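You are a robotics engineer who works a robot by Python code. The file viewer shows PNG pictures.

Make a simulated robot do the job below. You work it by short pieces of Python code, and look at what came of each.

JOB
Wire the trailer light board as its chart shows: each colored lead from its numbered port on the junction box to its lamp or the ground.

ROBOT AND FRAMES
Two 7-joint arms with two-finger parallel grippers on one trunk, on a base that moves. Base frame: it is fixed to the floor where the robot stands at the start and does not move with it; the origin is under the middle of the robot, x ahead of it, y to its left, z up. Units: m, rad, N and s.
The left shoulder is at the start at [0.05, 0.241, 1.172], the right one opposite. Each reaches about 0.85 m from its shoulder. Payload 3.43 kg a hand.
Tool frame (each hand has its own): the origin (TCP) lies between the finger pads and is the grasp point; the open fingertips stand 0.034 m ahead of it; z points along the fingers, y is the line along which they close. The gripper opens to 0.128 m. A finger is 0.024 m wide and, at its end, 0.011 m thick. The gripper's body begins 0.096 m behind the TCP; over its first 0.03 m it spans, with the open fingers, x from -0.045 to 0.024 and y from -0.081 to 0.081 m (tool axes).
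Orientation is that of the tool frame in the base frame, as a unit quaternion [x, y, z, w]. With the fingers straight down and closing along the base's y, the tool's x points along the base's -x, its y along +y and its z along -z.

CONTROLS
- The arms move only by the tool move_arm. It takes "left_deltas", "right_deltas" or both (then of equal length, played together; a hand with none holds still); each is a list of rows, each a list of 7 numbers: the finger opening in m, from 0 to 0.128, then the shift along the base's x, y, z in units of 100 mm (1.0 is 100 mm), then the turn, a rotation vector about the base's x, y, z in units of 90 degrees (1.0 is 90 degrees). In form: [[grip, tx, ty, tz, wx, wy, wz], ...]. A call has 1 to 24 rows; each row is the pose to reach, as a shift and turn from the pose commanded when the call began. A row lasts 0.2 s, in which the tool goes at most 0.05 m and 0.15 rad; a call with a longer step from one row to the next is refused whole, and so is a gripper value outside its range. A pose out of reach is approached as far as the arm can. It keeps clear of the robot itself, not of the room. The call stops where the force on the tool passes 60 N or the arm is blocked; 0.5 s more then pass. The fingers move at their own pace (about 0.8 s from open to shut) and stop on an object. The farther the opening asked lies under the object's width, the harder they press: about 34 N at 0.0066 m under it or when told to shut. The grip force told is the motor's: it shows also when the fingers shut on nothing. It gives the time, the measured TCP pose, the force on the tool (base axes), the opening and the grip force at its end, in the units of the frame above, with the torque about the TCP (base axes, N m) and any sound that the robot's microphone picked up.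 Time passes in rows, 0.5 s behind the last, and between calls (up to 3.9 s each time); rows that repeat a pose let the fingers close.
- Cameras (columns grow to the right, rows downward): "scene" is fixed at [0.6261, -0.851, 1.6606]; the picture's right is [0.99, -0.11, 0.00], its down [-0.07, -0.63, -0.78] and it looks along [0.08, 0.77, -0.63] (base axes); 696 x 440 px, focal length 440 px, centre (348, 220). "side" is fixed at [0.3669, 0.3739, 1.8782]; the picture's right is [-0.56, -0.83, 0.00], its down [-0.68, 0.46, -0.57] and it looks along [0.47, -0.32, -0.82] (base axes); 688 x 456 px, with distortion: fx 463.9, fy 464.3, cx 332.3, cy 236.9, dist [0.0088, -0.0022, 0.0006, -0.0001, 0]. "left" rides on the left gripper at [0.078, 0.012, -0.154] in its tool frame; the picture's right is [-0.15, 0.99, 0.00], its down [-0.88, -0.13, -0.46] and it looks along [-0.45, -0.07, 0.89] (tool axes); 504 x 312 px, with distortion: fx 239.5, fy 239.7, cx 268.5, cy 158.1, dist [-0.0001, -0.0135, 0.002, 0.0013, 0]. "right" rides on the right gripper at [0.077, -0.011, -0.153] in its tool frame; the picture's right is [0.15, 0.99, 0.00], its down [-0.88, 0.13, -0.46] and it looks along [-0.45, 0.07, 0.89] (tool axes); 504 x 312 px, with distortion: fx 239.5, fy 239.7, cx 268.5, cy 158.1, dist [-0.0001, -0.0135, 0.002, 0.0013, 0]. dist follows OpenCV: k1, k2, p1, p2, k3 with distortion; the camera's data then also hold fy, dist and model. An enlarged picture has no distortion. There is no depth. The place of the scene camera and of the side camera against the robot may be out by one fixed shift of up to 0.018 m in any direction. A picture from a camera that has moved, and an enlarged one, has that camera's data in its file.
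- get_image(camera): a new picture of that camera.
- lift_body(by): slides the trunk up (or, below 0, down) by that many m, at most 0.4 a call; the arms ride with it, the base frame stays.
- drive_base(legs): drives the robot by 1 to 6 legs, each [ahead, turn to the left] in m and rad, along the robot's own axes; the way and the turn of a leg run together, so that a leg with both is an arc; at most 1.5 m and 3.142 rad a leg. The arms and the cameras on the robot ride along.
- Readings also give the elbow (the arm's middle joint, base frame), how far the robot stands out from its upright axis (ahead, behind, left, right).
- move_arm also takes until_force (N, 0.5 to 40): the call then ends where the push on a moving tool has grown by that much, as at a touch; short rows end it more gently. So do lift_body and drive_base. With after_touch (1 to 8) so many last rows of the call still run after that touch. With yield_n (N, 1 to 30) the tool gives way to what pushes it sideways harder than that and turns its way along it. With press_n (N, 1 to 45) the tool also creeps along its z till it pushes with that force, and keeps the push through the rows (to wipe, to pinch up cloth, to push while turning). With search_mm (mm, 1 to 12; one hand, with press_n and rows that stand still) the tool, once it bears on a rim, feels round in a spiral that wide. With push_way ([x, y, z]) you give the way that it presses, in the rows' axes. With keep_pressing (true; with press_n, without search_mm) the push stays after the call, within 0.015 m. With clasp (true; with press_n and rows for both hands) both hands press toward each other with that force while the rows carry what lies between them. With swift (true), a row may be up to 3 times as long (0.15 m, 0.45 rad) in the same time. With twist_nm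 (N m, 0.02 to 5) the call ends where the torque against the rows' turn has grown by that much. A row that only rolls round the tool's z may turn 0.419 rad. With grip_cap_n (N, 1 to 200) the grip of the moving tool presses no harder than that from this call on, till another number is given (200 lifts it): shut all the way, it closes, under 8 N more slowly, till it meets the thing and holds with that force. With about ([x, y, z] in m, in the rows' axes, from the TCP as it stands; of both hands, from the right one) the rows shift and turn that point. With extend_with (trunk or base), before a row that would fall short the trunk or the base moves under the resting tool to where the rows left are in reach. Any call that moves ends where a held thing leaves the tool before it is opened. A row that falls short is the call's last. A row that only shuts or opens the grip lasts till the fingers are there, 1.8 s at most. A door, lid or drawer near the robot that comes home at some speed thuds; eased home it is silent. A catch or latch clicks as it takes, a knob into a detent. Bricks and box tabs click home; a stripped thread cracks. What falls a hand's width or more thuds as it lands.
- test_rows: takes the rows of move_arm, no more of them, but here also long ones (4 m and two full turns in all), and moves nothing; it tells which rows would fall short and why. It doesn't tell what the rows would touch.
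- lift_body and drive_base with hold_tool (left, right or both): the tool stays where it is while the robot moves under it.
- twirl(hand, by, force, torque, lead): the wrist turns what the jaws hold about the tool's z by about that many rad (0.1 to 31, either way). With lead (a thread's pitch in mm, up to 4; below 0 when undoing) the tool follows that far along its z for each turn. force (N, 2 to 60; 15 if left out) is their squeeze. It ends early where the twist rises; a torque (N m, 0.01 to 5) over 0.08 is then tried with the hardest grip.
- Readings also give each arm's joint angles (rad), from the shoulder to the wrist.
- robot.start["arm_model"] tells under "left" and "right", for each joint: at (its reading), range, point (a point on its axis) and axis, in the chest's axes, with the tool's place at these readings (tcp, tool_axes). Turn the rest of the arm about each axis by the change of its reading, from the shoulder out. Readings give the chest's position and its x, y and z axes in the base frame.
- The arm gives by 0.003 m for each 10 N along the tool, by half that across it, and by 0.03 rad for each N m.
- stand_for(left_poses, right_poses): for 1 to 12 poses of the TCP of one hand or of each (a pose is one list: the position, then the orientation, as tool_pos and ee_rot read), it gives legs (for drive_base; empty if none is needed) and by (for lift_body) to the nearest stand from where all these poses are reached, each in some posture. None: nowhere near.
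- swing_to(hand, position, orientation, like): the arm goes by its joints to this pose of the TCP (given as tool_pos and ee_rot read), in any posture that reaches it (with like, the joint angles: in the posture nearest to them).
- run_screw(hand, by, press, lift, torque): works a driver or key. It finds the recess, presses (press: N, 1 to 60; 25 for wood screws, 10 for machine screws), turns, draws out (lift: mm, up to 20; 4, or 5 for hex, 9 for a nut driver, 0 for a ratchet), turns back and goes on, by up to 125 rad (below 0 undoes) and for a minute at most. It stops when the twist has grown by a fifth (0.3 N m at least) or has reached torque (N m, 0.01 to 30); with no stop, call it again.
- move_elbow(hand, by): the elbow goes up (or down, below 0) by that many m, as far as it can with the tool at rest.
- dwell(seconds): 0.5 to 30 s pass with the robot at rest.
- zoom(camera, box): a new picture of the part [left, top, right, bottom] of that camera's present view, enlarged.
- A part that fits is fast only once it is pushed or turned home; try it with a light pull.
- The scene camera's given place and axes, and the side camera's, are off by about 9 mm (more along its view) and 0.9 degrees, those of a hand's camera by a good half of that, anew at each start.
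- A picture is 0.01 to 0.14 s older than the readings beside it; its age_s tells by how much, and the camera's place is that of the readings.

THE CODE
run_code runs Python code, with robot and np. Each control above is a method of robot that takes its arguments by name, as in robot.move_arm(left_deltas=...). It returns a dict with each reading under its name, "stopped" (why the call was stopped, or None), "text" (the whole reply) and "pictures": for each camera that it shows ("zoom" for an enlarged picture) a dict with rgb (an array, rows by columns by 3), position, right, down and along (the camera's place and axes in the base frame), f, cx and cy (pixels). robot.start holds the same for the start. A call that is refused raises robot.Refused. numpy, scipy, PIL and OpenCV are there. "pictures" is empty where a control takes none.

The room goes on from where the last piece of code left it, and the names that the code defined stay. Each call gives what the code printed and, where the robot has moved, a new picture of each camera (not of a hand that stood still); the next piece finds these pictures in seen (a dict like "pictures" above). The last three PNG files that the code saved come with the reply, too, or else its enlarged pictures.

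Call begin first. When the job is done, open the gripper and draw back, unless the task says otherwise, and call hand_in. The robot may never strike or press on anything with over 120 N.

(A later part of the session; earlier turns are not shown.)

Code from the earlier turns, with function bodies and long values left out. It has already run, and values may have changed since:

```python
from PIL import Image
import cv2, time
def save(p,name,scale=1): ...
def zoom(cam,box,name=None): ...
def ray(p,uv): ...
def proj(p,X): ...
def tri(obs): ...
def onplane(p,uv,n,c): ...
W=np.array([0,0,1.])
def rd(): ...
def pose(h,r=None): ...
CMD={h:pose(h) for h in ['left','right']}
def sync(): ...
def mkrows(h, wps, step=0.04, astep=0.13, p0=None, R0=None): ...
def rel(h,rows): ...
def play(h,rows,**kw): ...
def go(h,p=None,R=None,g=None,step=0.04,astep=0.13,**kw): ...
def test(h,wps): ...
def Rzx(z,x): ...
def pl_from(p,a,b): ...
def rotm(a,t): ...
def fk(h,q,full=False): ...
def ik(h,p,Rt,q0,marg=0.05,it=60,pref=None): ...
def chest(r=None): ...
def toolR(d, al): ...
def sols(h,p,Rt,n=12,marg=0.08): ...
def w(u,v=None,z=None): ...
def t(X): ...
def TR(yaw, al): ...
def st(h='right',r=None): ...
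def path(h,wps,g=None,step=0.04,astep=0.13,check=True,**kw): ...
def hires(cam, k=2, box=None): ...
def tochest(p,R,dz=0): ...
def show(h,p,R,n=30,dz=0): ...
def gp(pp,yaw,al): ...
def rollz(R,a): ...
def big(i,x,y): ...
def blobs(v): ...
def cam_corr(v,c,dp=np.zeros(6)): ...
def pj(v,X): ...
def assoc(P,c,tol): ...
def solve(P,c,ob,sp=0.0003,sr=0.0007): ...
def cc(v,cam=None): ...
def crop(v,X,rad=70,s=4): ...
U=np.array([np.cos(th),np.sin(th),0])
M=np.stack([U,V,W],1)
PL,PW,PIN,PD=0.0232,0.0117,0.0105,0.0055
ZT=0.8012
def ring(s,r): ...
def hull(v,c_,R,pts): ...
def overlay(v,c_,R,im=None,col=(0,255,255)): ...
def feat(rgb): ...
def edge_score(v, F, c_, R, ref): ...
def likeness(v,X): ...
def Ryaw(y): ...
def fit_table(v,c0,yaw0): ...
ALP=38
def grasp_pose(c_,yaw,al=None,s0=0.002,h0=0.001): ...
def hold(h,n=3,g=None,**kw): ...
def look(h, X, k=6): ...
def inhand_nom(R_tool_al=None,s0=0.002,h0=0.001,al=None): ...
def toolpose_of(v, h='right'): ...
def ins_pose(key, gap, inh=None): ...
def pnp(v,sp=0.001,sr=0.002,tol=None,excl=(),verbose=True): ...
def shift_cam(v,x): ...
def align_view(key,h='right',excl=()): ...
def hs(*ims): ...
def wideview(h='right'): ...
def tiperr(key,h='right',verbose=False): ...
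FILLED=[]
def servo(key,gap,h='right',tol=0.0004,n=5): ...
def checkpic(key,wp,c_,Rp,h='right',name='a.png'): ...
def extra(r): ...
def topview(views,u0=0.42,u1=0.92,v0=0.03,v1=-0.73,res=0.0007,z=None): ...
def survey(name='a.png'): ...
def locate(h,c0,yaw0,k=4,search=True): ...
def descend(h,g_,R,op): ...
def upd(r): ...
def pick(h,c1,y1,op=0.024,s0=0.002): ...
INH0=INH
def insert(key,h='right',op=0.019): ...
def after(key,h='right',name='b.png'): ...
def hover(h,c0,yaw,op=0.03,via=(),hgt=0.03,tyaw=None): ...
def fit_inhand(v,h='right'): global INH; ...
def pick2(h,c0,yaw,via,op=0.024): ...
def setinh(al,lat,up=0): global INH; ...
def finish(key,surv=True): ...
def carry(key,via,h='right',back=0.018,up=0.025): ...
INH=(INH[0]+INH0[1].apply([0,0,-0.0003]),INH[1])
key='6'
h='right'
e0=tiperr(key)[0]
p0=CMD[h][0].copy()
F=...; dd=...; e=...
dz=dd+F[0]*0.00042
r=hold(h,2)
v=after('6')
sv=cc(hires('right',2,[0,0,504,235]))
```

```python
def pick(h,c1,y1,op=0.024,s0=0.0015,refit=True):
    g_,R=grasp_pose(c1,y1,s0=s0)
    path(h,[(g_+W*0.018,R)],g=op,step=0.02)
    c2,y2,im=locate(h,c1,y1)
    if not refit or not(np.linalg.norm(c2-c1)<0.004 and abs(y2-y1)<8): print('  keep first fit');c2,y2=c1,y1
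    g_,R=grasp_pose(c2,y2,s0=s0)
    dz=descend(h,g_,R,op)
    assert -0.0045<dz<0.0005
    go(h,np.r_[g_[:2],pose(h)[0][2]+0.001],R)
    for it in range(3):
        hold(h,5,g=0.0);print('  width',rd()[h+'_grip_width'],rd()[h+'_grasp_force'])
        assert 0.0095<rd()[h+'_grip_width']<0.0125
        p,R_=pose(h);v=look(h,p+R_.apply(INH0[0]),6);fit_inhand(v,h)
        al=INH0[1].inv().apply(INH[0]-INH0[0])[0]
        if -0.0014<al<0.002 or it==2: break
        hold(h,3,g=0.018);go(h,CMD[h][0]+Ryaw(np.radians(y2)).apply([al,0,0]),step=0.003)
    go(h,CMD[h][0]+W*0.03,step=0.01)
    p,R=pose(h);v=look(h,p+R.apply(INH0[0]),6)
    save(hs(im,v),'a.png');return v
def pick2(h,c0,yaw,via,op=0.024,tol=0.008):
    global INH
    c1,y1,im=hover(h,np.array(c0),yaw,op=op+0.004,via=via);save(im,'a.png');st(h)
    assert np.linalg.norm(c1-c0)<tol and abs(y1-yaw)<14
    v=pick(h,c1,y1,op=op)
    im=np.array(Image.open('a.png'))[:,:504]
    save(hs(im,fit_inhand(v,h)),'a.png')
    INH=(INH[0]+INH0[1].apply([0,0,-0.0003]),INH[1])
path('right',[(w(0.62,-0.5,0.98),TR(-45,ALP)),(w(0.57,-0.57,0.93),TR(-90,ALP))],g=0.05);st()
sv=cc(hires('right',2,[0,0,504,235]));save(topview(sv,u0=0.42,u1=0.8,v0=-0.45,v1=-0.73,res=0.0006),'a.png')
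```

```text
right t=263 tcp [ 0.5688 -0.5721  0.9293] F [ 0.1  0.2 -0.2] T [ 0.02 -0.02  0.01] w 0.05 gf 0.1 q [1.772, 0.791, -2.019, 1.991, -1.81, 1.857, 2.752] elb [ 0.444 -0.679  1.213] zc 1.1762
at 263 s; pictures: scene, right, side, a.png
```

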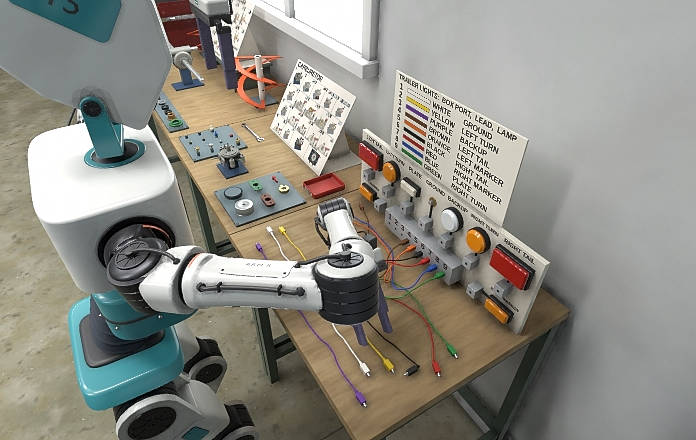

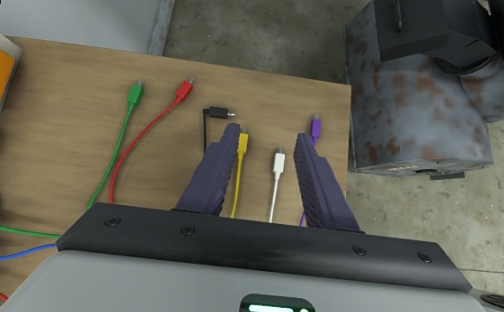

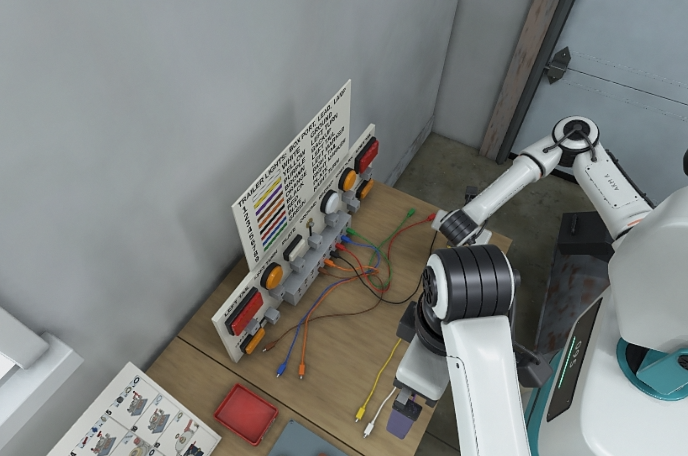

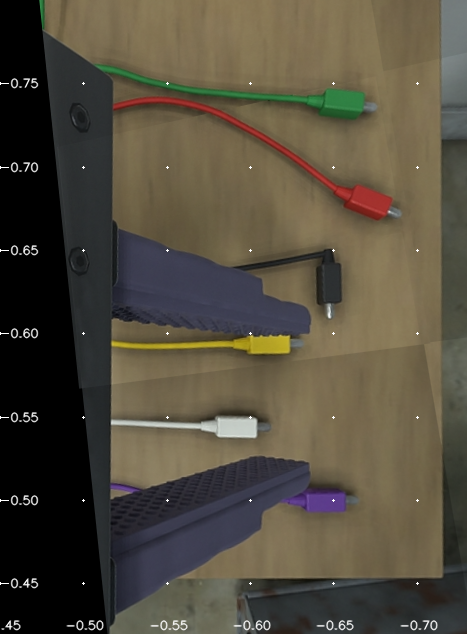

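```python
pick2('right',w(0.594,-0.611,ZT+PW/2),-89,[])
carry('2',[(w(0.58,-0.53,0.90),TR(-85,ALP)),(w(0.59,-0.40,0.93),TR(-50,ALP)),(w(0.64,-0.30,0.94),TR(-15,ALP)),(w(0.73,-0.272,0.93),TR(0,ALP))])
```

```text
plug [ 0.5955 -0.6105  0.8071] yaw -89.8 score 0.63
right t=264 tcp [ 0.5931 -0.5908  0.8666] F [-0.1 -0.3 -0.3] T [0.01 0.02 0.01] w 0.028 gf 0.0 q [1.66, 0.766, -2.091, 1.852, -1.937, 1.705, 2.697] elb [ 0.453 -0.675  1.189] zc 1.1763
  plug [ 0.5954 -0.61    0.8071] yaw -89.7 score 0.64
  touch dz -0.0014 [0.4 0.2 0.4]
  width 0.0108 34.0
  in hand: along -0.77 lateral 0.82 score 0.37
  in hand: along -0.80 lateral 0.67 score 0.44
  tip [-9.72 -0.8  -0.74] ang [ 0.1 -0.1 -0.1] read-cmd [-0.1 -0.7 -1.1] dp [-1.1  0.3  0.5]
  tip [-3.32 -0.73 -0.23] ang [ 0.1 -0.1 -0. ] read-cmd [ 0.5 -0.4 -1.1] dp [ 0.2 -0.9 -0.6]
  tip [-2.5  -0.31  0.21] ang [ 0.1 -0.1 -0.1] read-cmd [ 0.5 -1.8 -1.3] dp [-0.1  0.1  0.8]
right t=280 tcp [ 0.8151 -0.2714  0.8659] F [ 0.1 -0.4  0.5] T [-0.01  0.04  0.03] w 0.0108 gf 34.6 q [1.571, 0.168, -1.998, 1.269, -2.166, 0.953, 1.454] elb [ 0.522 -0.505  1.169] zc 1.1775
at 280 s; pictures: scene, right, side, a.png, b.png
```

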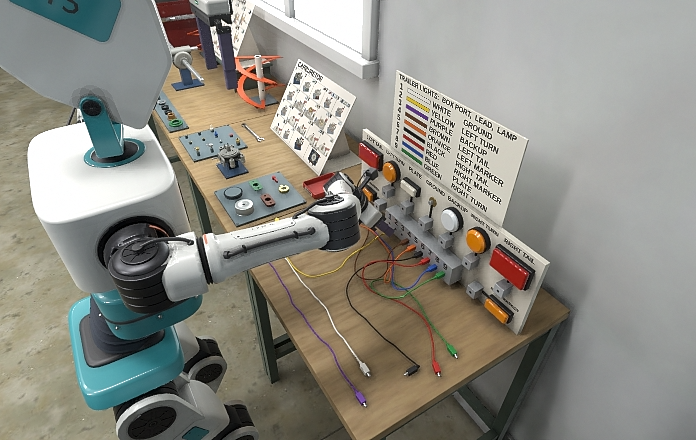

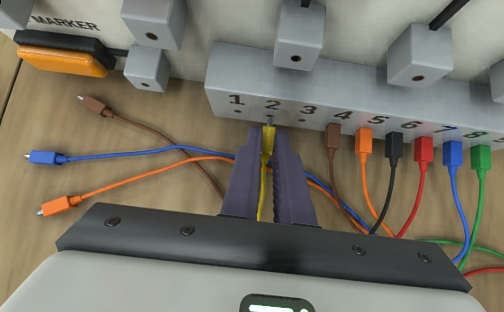

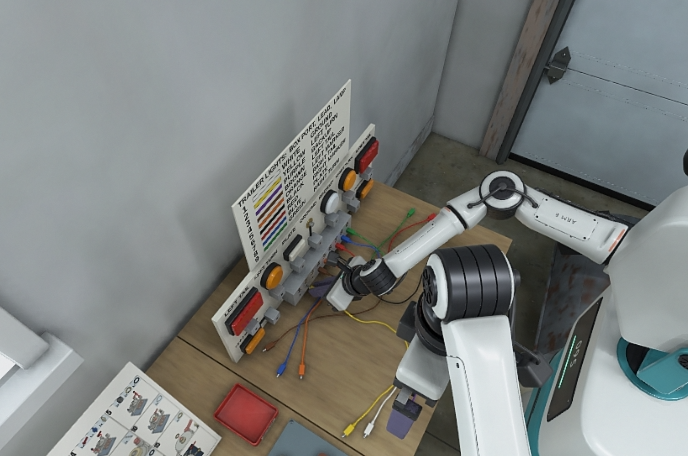

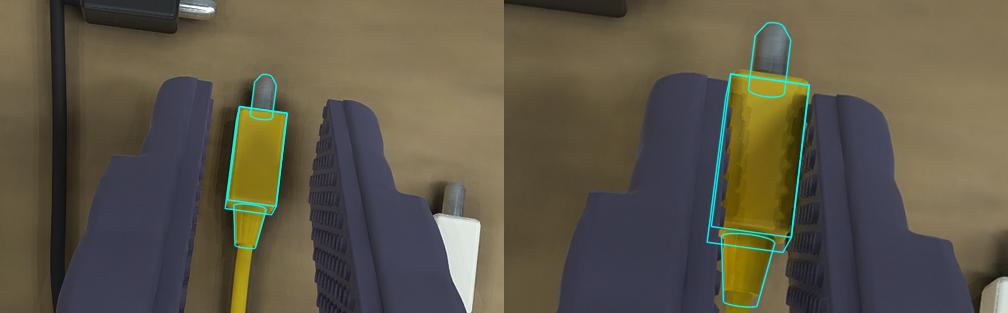

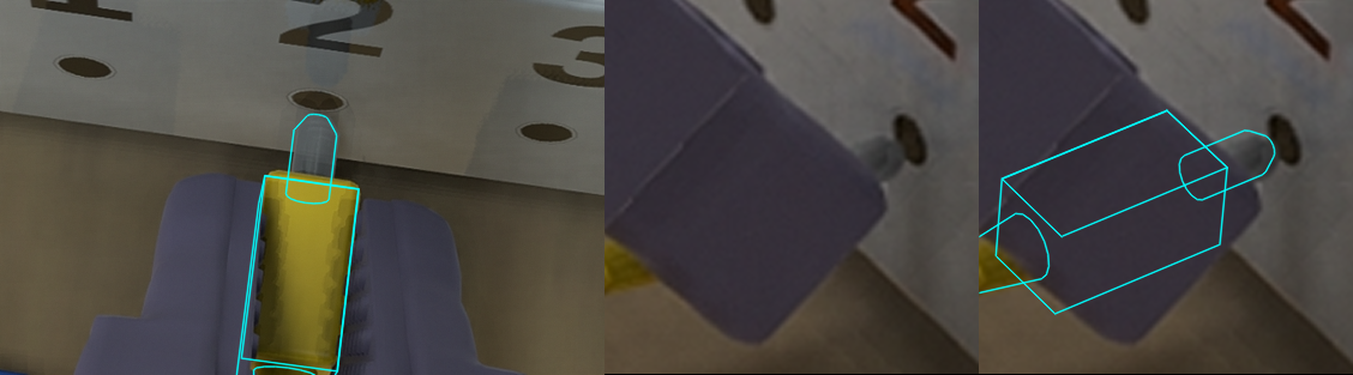

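```python
go('right',CMD['right'][0]+W*0.0003)
if insert('2'):
    v=after('2')
    path('right',[(w(0.60,-0.25,1.07),TR(0,22))],g=0.128);sv=cc(hires('right',2,[0,0,504,235]))
    save(hs(topview(sv,u0=0.44,v0=0.08,res=0.0009),v),'a.png')
```

```text
cmd 5.5 depth [2.4 0.3 0.6] F [-4.2 -1.2  0.1]
  cmd 11.0 depth [4.9 0.3 0.6] F [-10.   -1.7   2. ]
   ['heard: snap']
  cmd 14.8 depth [9.3 0.3 0.5] F [-10.6  -2.2   1.9]
  cmd 16.5 depth [9.3 0.3 0.5] F [-13.1  -3.6   4.4]
  cmd 9.2 depth [9.3 0.2 0.5] F [ 2.  -1.5  0.1]
  released F [-0.5 -0.9 -0.3]
at 293 s; pictures: scene, right, side, a.png
```

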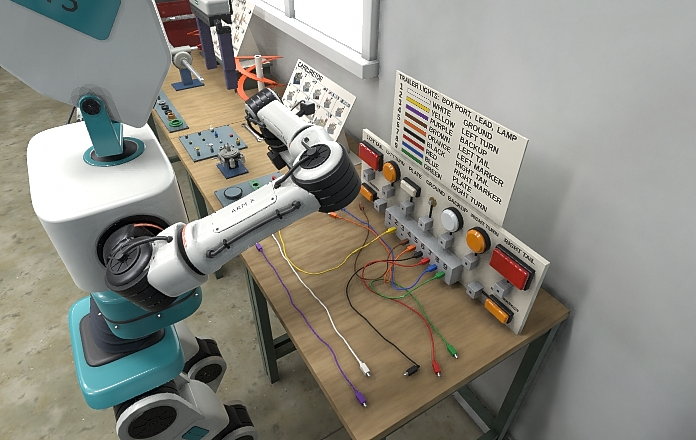

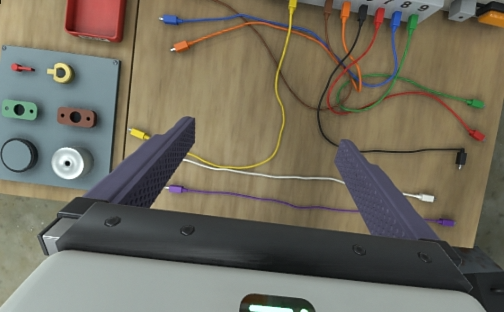

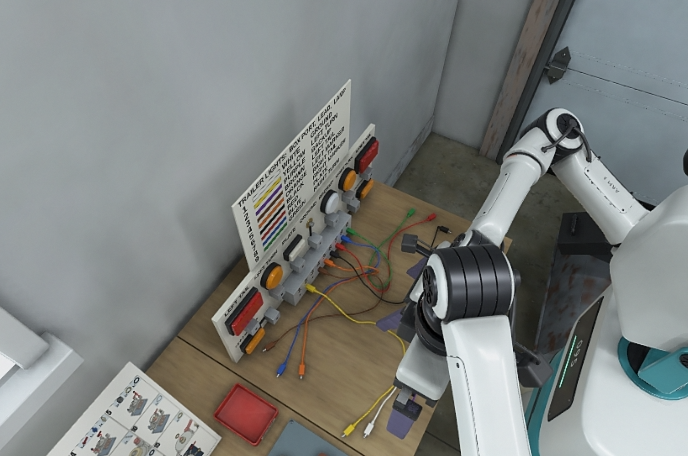

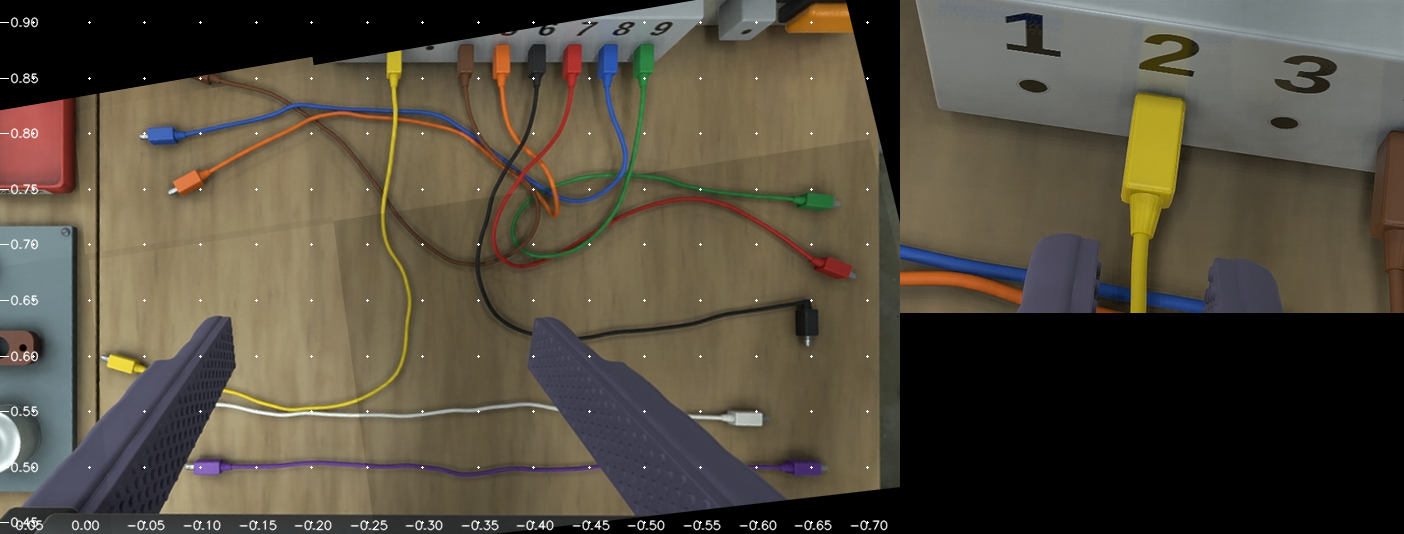

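```python
c1,y1,im=hover('right',w(0.557,-0.054,ZT+PW/2),90,op=0.034,via=[(w(0.59,-0.18,0.97),TR(50,ALP))]);st()
v=look('right',c1,2.5);save(hs(im,v),'a.png')
```

```text
plug [ 0.5572 -0.0518  0.8071] yaw 89.0 score 0.59
right t=297 tcp [ 0.5596 -0.0763  0.8661] F [-0.8 -0.1  0. ] T [-0.03 -0.01 -0.03] w 0.0344 gf 0.0 q [1.518, 0.154, -1.925, 1.637, -1.59, 0.55, -0.101] elb [ 0.522 -0.501  1.156] zc 1.1814
at 297 s; pictures: scene, right, side, a.png
```

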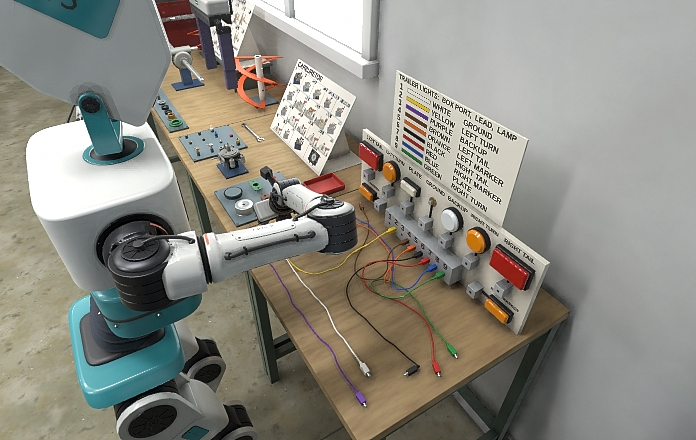

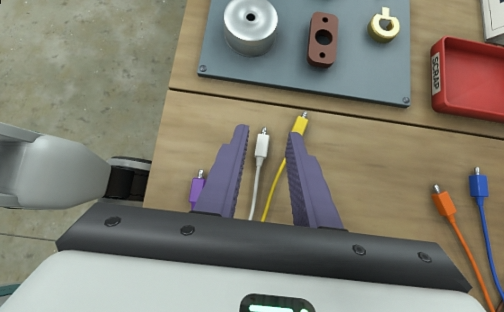

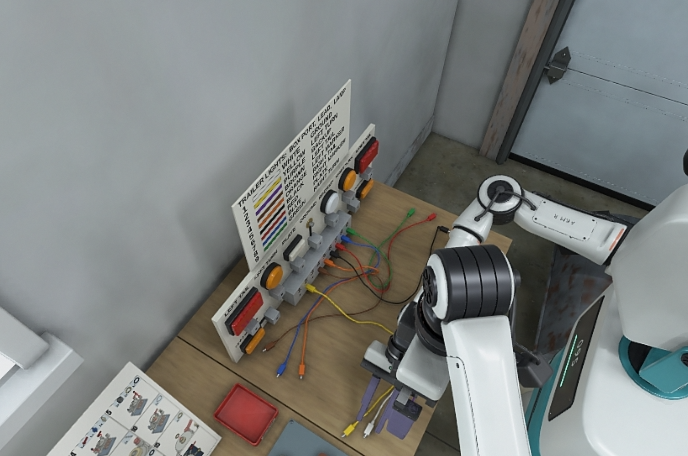

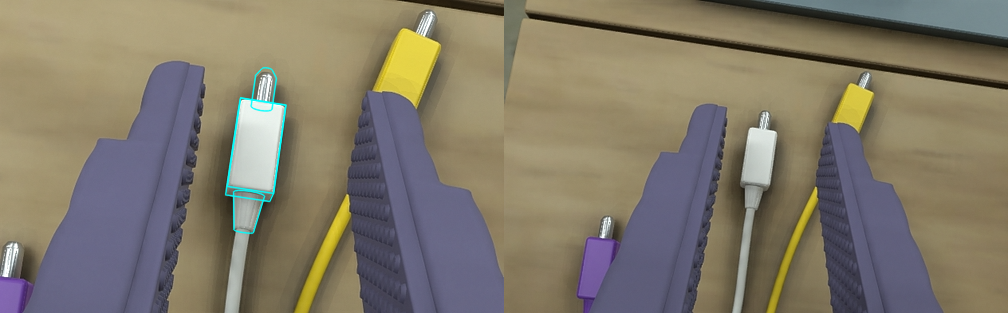

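```python
v=pick('right',c1,y1,op=0.018)
im=np.array(Image.open('a.png'))[:,:504]
save(hs(im,fit_inhand(v)),'a.png');INH=(INH[0]+INH0[1].apply([0,0,-0.0005]),INH[1])
carry('1',[(w(0.53,-0.11,0.90),TR(90,ALP)),(w(0.56,-0.18,0.95),TR(60,ALP)),(w(0.64,-0.23,0.96),TR(20,ALP)),(w(0.73,-0.24,0.94),TR(0,ALP))])
```

```text
plug [ 0.5564 -0.0528  0.8071] yaw 89.0 score 0.59
  touch dz -0.0028 [-0.  -0.5  0.6]
  width 0.0109 33.8
  in hand: along -1.63 lateral -0.17 score 0.35
  width 0.0108 34.2
  in hand: along -0.20 lateral -0.45 score 0.33
  in hand: along 0.13 lateral -0.18 score 0.36
  tip [-8.83 -0.53  0.61] ang [0.2 0.  0.1] read-cmd [ 1.3 -0.3  0.1] dp [-0.1  0.2 -0.4]
  tip [-3.91  0.76  0.15] ang [0.1 0.1 0.1] read-cmd [0.8 0.9 0.7] dp [-0.5 -1.7  0.2]
  tip [-3.23  0.51 -0.81] ang [0.2 0.  0.1] read-cmd [0.5 1.1 0. ] dp [-1.3 -0.6 -1.1]
  tip [-3.28  0.76 -0.15] ang [ 0.1 -0.   0.1] read-cmd [ 0.8  2.4 -0.3] dp [-0.8 -0.5 -0.4]
right t=317 tcp [ 0.8144 -0.2385  0.8661] F [-0.9  0.5 -0.3] T [ 0.02 -0.02 -0.02] w 0.0108 gf 33.9 q [1.47, 0.11, -1.843, 1.194, -2.246, 1.045, 1.386] elb [ 0.521 -0.488  1.142] zc 1.1779
at 317 s; pictures: scene, right, side, a.png, b.png
```

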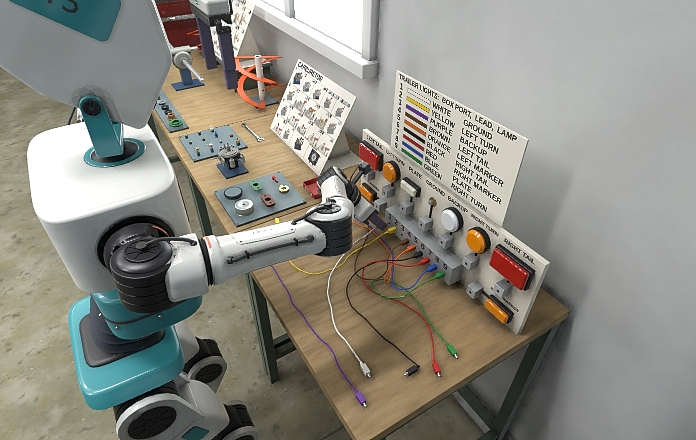

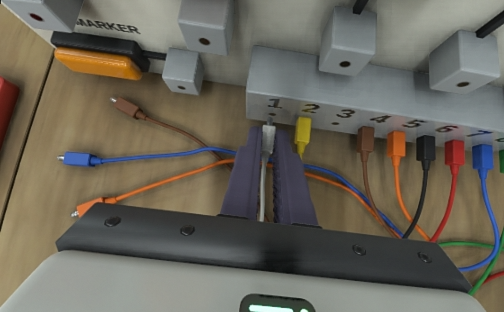

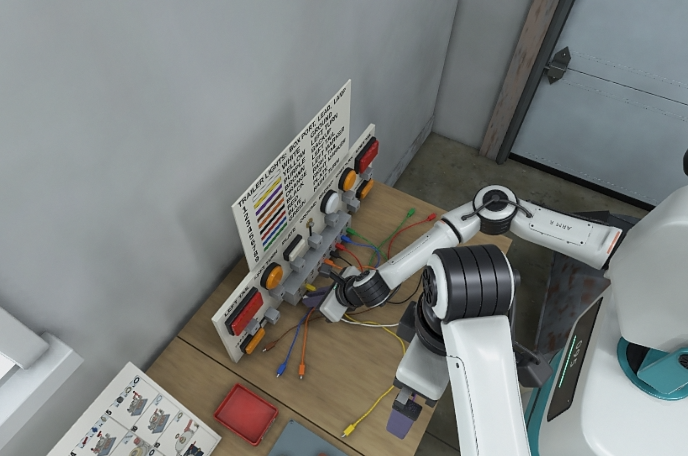

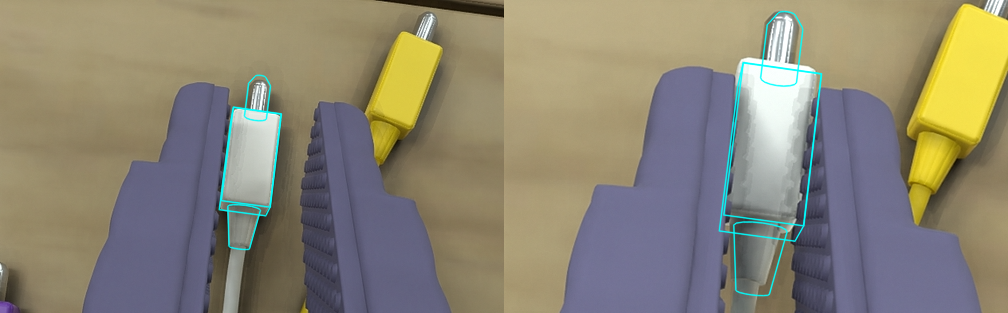

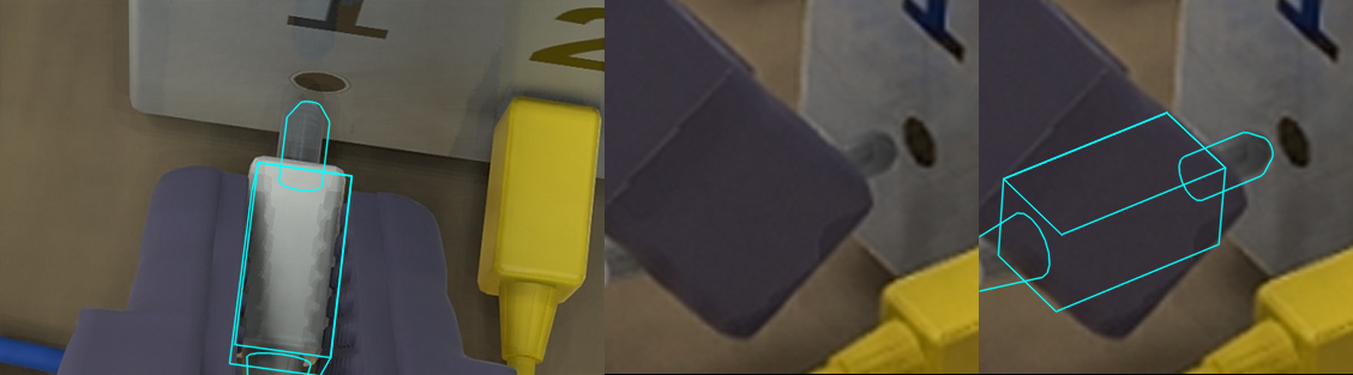

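```python
setinh(0.1,0.3,-0.5)
e,wp,c_,Rp=servo('1',0.003,n=6,tol=0.0005)
if max(abs(e[1]),abs(e[2]))<0.0008 and insert('1'):
    v=after('1')
    path('right',[(w(0.60,-0.25,1.07),TR(0,22))],g=0.128);sv=cc(hires('right',2,[0,0,504,235]))
    save(hs(topview(sv,u0=0.44,v0=0.08,res=0.0009),v),'a.png')
```

```text
tip [-3.32  1.24 -0.15] ang [ 0.1 -0.   0.1] read-cmd [ 0.8  2.4 -0.3] dp [-0.8 -0.5 -0.4]
  tip [-3.45 -1.33 -0.02] ang [0.2 0.  0.1] read-cmd [-0.1 -0.4 -0. ] dp [-0.1 -0.2 -1.3]
  tip [-2.78 -0.65  0.18] ang [0.1 0.  0.1] read-cmd [ 0.5 -0.8  0.2] dp [ 0.8 -0.7  0.8]
  tip [-2.42  0.56  0.08] ang [0.1 0.  0.1] read-cmd [ 1.4 -0.3  0.3] dp [-0.6 -0.5 -1.6]
  tip [-2.98 -0.13 -0.16] ang [ 0.2 -0.   0.1] read-cmd [ 0.4  0.2 -0.5] dp [-1.   0.2  0.4]
  cmd 5.5 depth [ 3.4 -0.3  0.2] F [-4.7 -1.9  1.8]
  cmd 11.0 depth [ 5.1 -0.2  0.2] F [-10.8  -2.7   1. ]
   ['heard: snap']
  cmd 14.8 depth [ 9.2 -0.2  0.2] F [-13.3  -2.4   1.1]
  cmd 7.4 depth [ 9.3 -0.2  0.2] F [ 1.9 -0.7  0.3]
  released F [-0.2  0.1 -0.9]
at 330 s; pictures: scene, right, side, a.png
```

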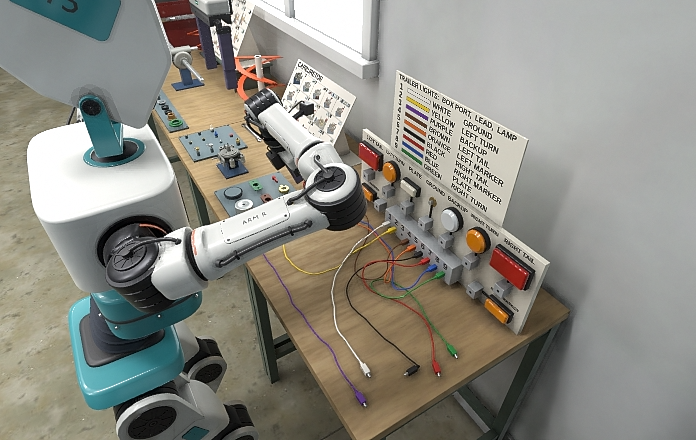

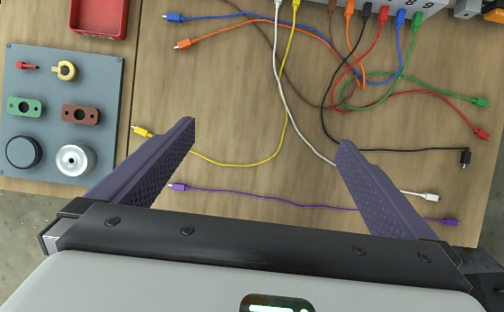

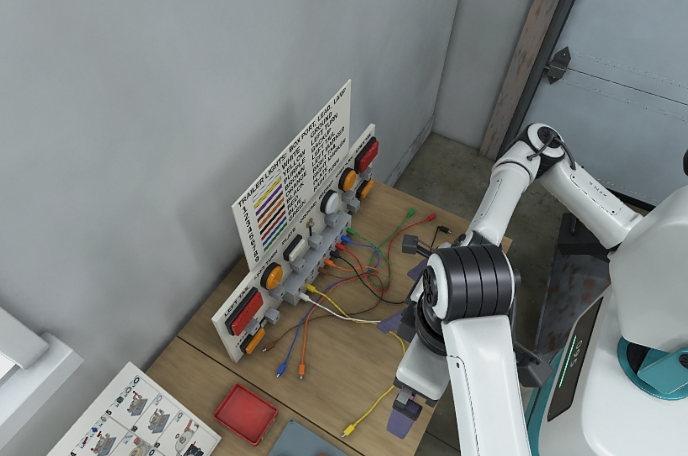

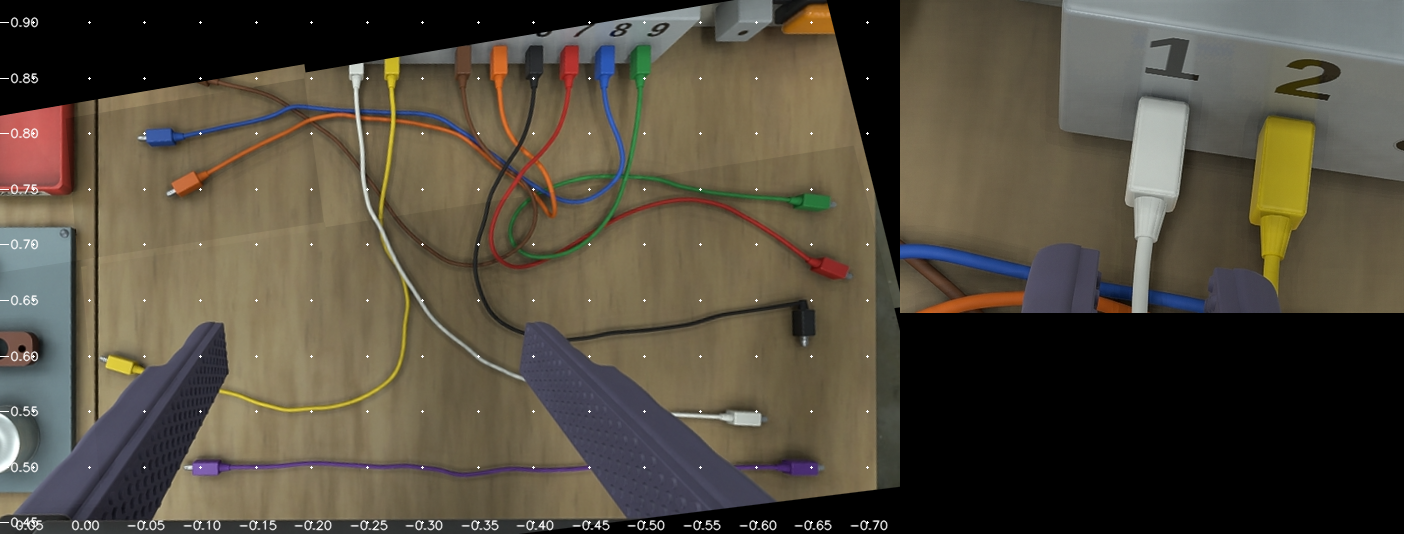

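```python
_fit=fit_inhand
def fit_inhand(v,h='right'):
    global INH
    _fit(v,h);al=INH0[1].inv().apply(INH[0]-INH0[0])[0]
    setinh(al*1e3,0.3,0);p,R=toolpose_of(v,h)
    return overlay(v,p+R.apply(INH[0]),R*INH[1])
pick2('right',w(0.499,-0.107,ZT+PW/2),90,[(w(0.56,-0.2,0.97),TR(50,ALP))])
carry('3',[(w(0.58,-0.14,0.90),TR(75,ALP)),(w(0.66,-0.20,0.93),TR(45,ALP)),(w(0.74,-0.28,0.94),TR(10,ALP))])
```

```text
plug [ 0.5005 -0.1045  0.8071] yaw 90.1 score 0.57
right t=334 tcp [ 0.5004 -0.1281  0.8662] F [-0.3  1.5 -0.1] T [ 0.   -0.02  0.  ] w 0.0281 gf 0.1 q [1.449, 0.358, -1.859, 1.97, -1.904, 0.654, 0.15] elb [ 0.507 -0.56   1.131] zc 1.1746
  plug [ 0.4996 -0.106   0.8071] yaw 90.2 score 0.56
  touch dz -0.0017 [ 0.  -0.2  0. ]
  width 0.0108 33.8
  in hand: along -2.22 lateral 0.23 score 0.34
  width 0.0107 33.4
  in hand: along -0.20 lateral -0.19 score 0.37
  in hand: along -0.05 lateral 0.47 score 0.51
  tip [-10.08   0.75   0.36] ang [-0.  -0.2  0.5] read-cmd [ 0.8  1.  -0.5] dp [ 0.4 -0.6  0.3]
  tip [-4.13 -0.45  0.06] ang [-0.1 -0.1  0.5] read-cmd [-0.2  0.3 -0.4] dp [-0.6 -0.4 -0.4]
right t=352 tcp [ 0.8137 -0.3009  0.8656] F [ 0.3 -0.3 -0.7] T [-0.04  0.02 -0.02] w 0.0107 gf 33.7 q [1.396, 0.312, -1.721, 1.344, -2.347, 1.068, 1.302] elb [ 0.51  -0.548  1.125] zc 1.1789
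at 352 s; pictures: scene, right, side, a.png, b.png
```

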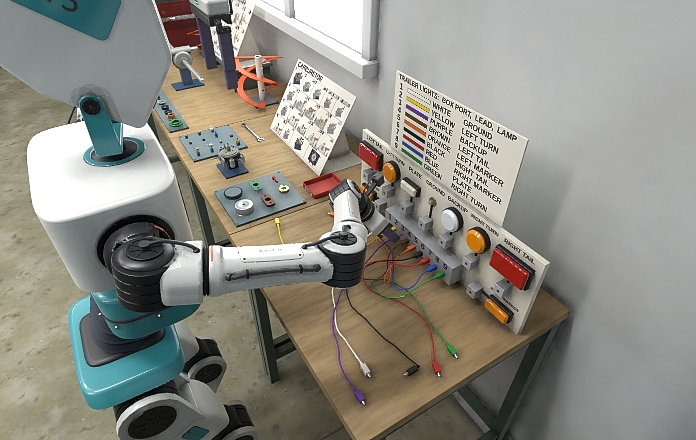

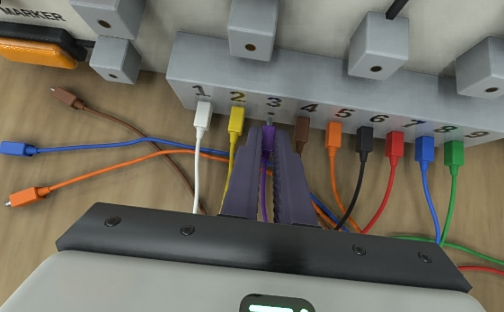

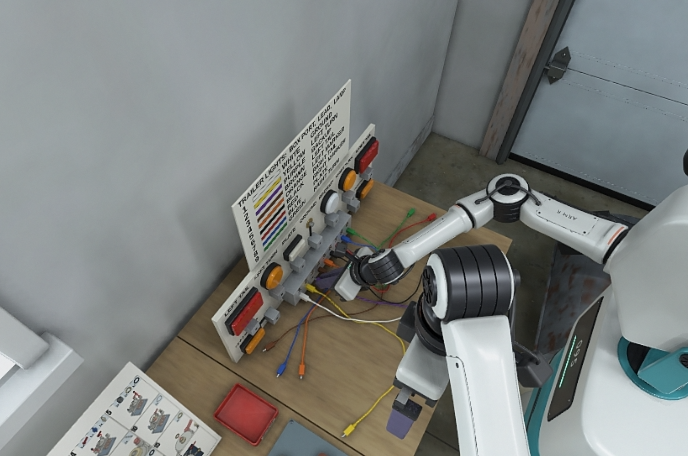

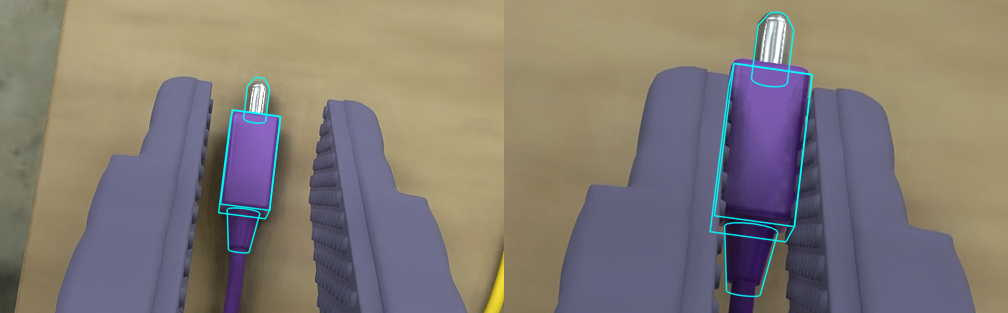

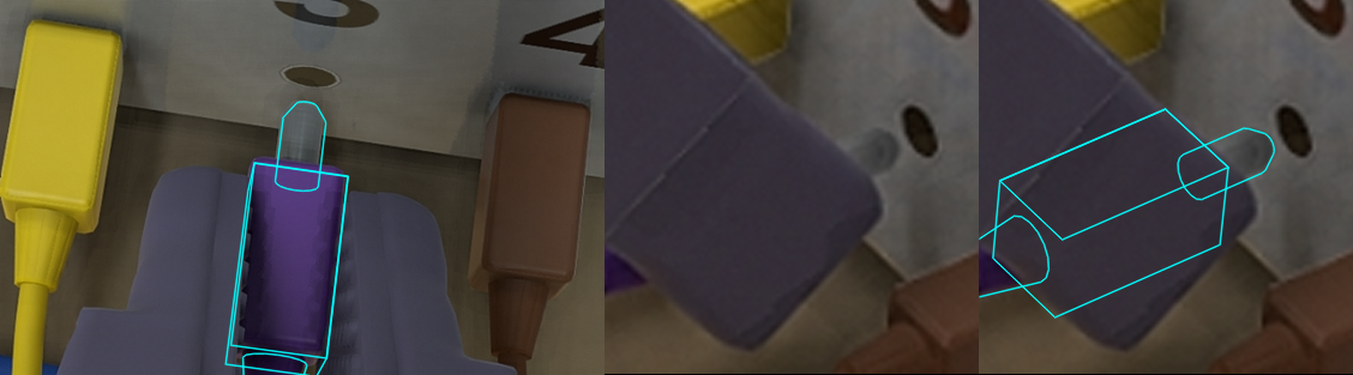

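```python
if insert('3'):
    v=after('3')
    path('right',[(w(0.60,-0.36,1.09),TR(0,22))],g=0.128);sv=cc(hires('right',2,[0,0,504,235]))
    save(hs(topview(sv,u0=0.44,res=0.0009),v),'a.png')
def frontview(v,u=0.903,v0=-0.0,v1=-0.72,z0=0.80,z1=1.33,res=0.0008):
    zs=np.arange(z1,z0,-res);vs=np.arange(v0,v1,-res);ZZ,VV=np.meshgrid(zs,vs,indexing='ij')
    X=np.stack([np.full_like(ZZ,u),VV,ZZ],-1).reshape(-1,3)@M.T
    uv=pj(v,X).astype(np.float32).reshape(ZZ.shape+(2,));return cv2.remap(v['rgb'],uv[...,0],uv[...,1],cv2.INTER_LINEAR)
sh=cc(hires('scene',4,[350,60,560,340]));save(frontview(sh),'b.png')
```

```text
cmd 5.5 depth [ 2.2 -0.6  0.1] F [-6.2 -3.1  3.1]
  cmd 11.0 depth [ 5.2 -0.6  0.1] F [-11.3  -3.5   3.7]
   ['heard: snap']
  cmd 14.8 depth [ 9.  -0.6  0.2] F [-9.4 -1.6  3.1]
  cmd 16.5 depth [ 9.  -0.7  0.1] F [-15.5  -3.8   4.9]
  cmd 8.2 depth [ 8.9 -0.7  0.2] F [ 1.7 -0.7  1.7]
  released F [ 0.1 -0.5  0.3]
at 364 s; pictures: scene, right, side, a.png, b.png
```

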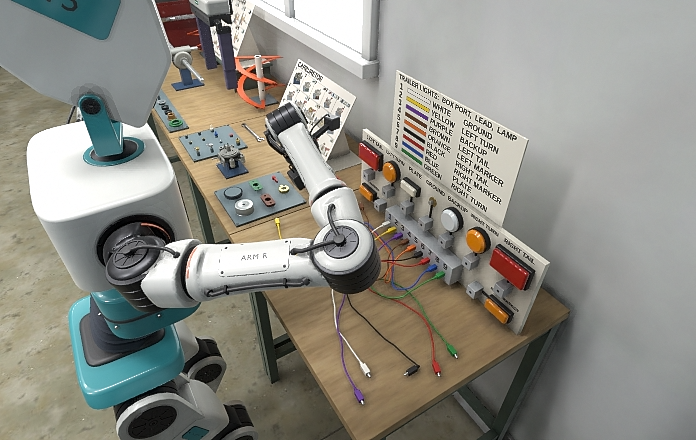

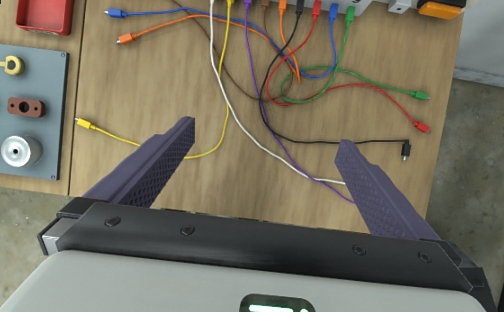

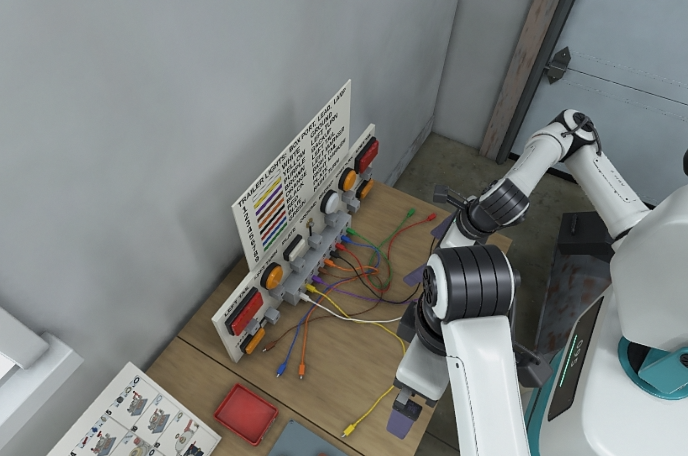

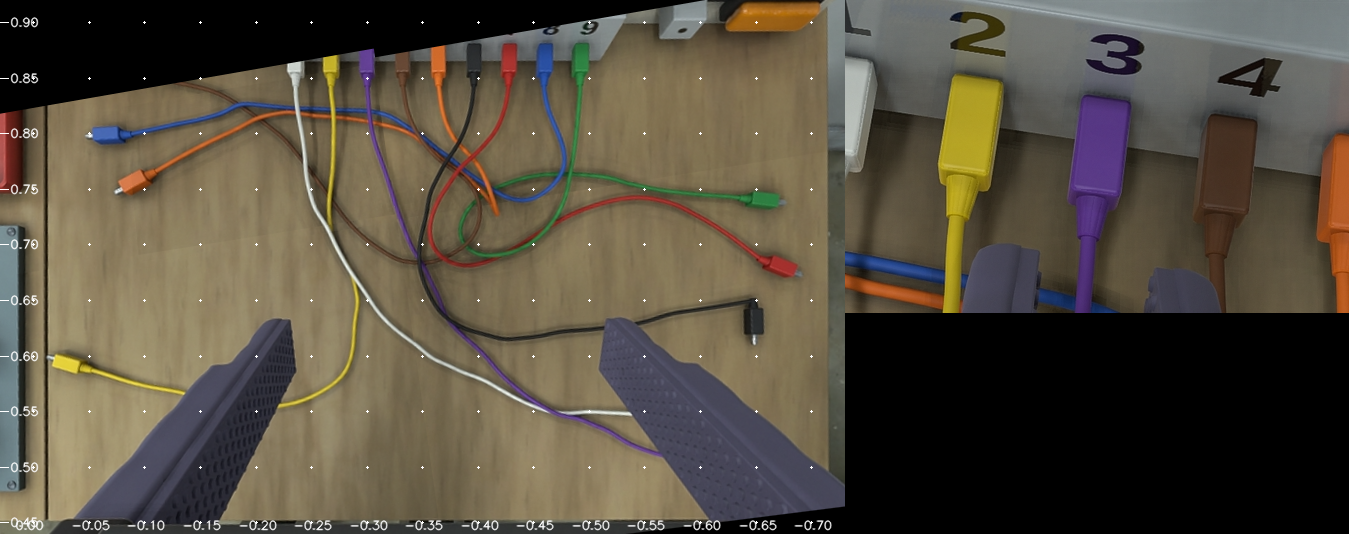

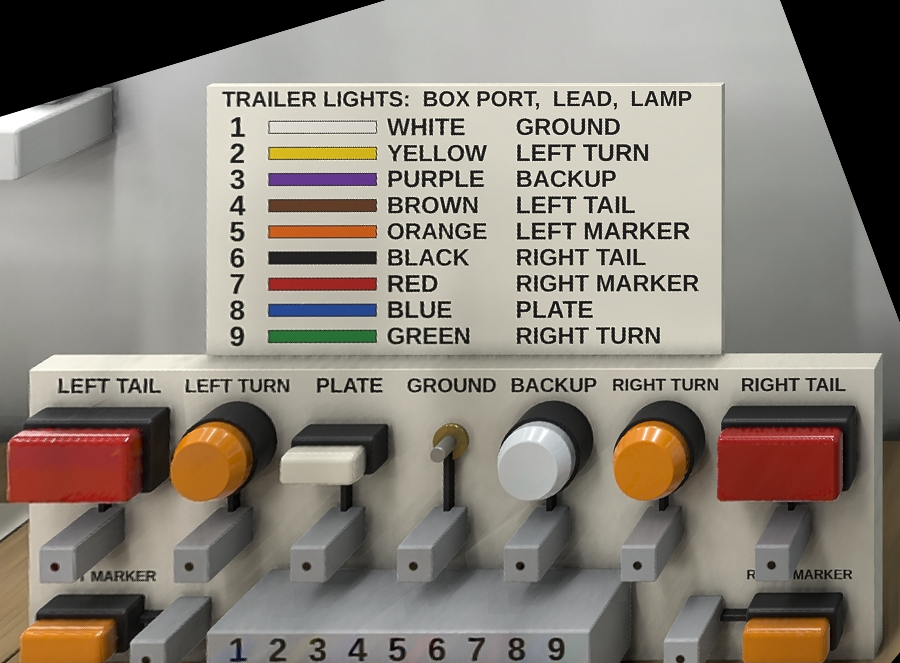

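```python
r=upd(robot.drive_base(legs=[[0,0.25]]));sync();st();print(r['robot x, y, heading'],r['stands out'])
for k in ['LTail','LM','RTail']:
    g1,R1=ins_pose(k,-0.012,INH0);print(k,test('right',[(w(0.70,t(g1)[1],0.99),TR(0,ALP)),(g1,R1)]))
path('right',[(w(0.73,-0.22,0.98),TR(0,45))],g=0.04);st()
wp=pnp(wideview(),excl=FILLED,sp=0.003,sr=0.005,tol=14)
v=cc(hires('right',2,[0,0,504,235]));save(v,'a.png')
```

```text
right t=366 tcp [ 0.6157 -0.2483  1.0868] F [-0.8  0.   0.5] T [-0.    0.01 -0.01] w 0.1279 gf 0.0 q [1.808, 0.675, -1.391, 2.087, -1.63, 1.702, 1.398] elb [ 0.554 -0.564  1.24 ] zc 1.1798
[0.2415, -0.1429, 0.683] [0.464, 0.28, 0.479, 0.483]
LTail every row is in reach
LM every row is in reach
RTail every row is in reach
right t=367 tcp [ 0.7304 -0.2223  0.9806] F [-0.1  0.2  0.2] T [0.04 0.01 0.01] w 0.0401 gf 0.1 q [1.606, 0.531, -1.719, 1.951, -2.374, 1.55, 1.733] elb [ 0.574 -0.519  1.188] zc 1.1814
pnp ['LM', 'LTurn', 'Plate', 'Gnd', 'Back', 'RM', 'LTail'] rms 0.08 dp [ 0.2 -0.1  0.1] [-0.7 -0.3 -0.2]
at 367 s; pictures: scene, right, left, side, a.png
```

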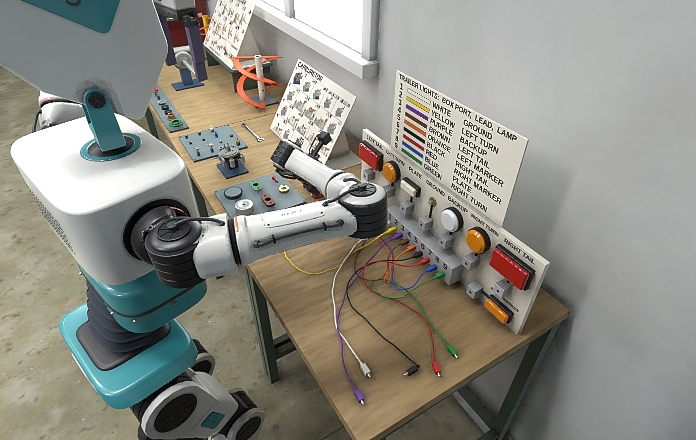

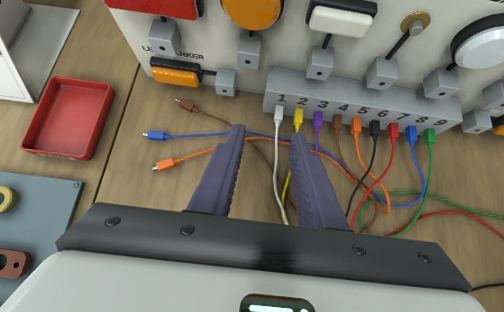

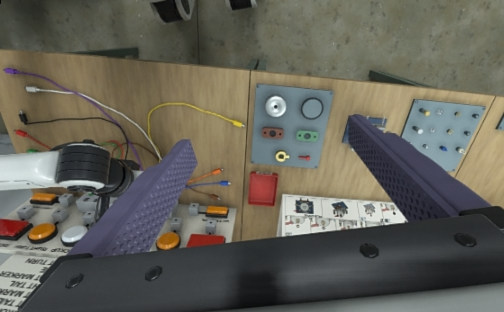

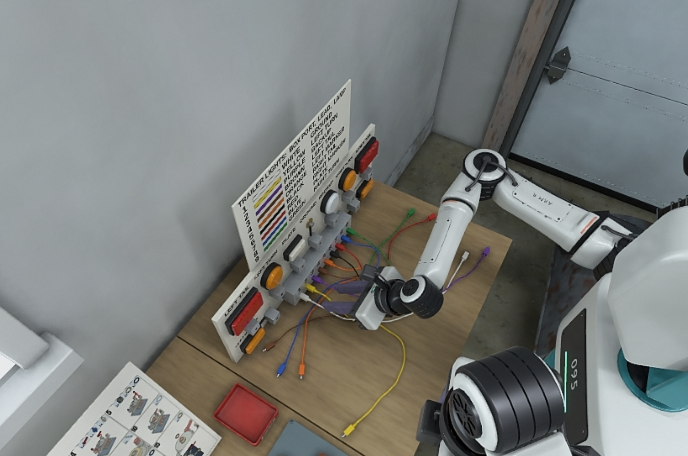

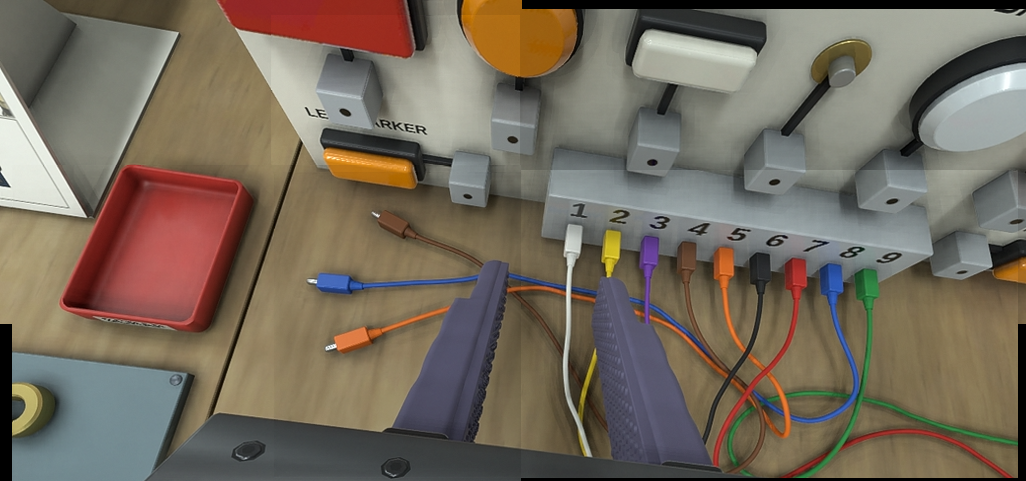

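```python
def close_adjust(h,yaw):
    for it in range(4):
        hold(h,6,g=0.0);print('  width',rd()[h+'_grip_width'],rd()[h+'_grasp_force'])
        assert 0.0095<rd()[h+'_grip_width']<0.0125
        p,R_=pose(h);v=look(h,p+R_.apply(INH0[0]),6);fit_inhand(v,h)
        al=INH0[1].inv().apply(INH[0]-INH0[0])[0]
        if -0.0012<al<0.002 or it==3: break
        hold(h,3,g=0.017);go(h,CMD[h][0]+Ryaw(np.radians(yaw)).apply([al,0,0]),step=0.003)
def slantpick(c0,yaw,tyaw,via,op=0.032,s0=0.005,h='right'):
    global INH
    c1,y1,im=hover(h,np.array(c0),yaw,op=op,via=via,tyaw=tyaw,hgt=0.02);save(im,'a.png');st(h)
    assert np.linalg.norm(c1-c0)<0.008 and abs(y1-yaw)<12
    g_,R=grasp_pose(c1,tyaw,s0=s0)
    dz=descend(h,g_,R,op);assert -0.0045<dz<0.0005
    go(h,np.r_[g_[:2],pose(h)[0][2]+0.001],R)
    hold(h,7,g=0.0,grip_cap_n=12);hold(h,1,g=0.0,grip_cap_n=200)
    close_adjust(h,tyaw)
    go(h,CMD[h][0]+W*0.02,step=0.01)
    p,R=pose(h);v=look(h,p+R.apply(INH0[0]),6)
    save(hs(im,v,fit_inhand(v,h)),'a.png');INH=(INH[0]+INH0[1].apply([0,0,-0.0003]),INH[1])
slantpick(w(0.799,-0.063,ZT+PW/2),88,66,[(w(0.73,-0.15,0.95),TR(40,ALP))])
```

```text
plug [ 0.799  -0.0625  0.8071] yaw 92.8 score 0.47
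right t=370 tcp [ 0.7914 -0.0839  0.8556] F [-0.1 -0.6  0.2] T [-0.01  0.    0.  ] w 0.0325 gf 0.3 q [1.347, 0.337, -1.649, 1.121, -1.602, 0.684, -0.145] elb [ 0.576 -0.458  1.114] zc 1.1812
  touch dz -0.0024 [0.4 0.1 0.1]
  width 0.0109 33.5
  in hand: along -2.48 lateral -0.21 score 0.35
  width 0.0106 33.7
  in hand: along 0.46 lateral -0.71 score 0.16
  in hand: along 0.35 lateral -3.09 score 0.45
at 384 s; pictures: scene, right, side, a.png
```

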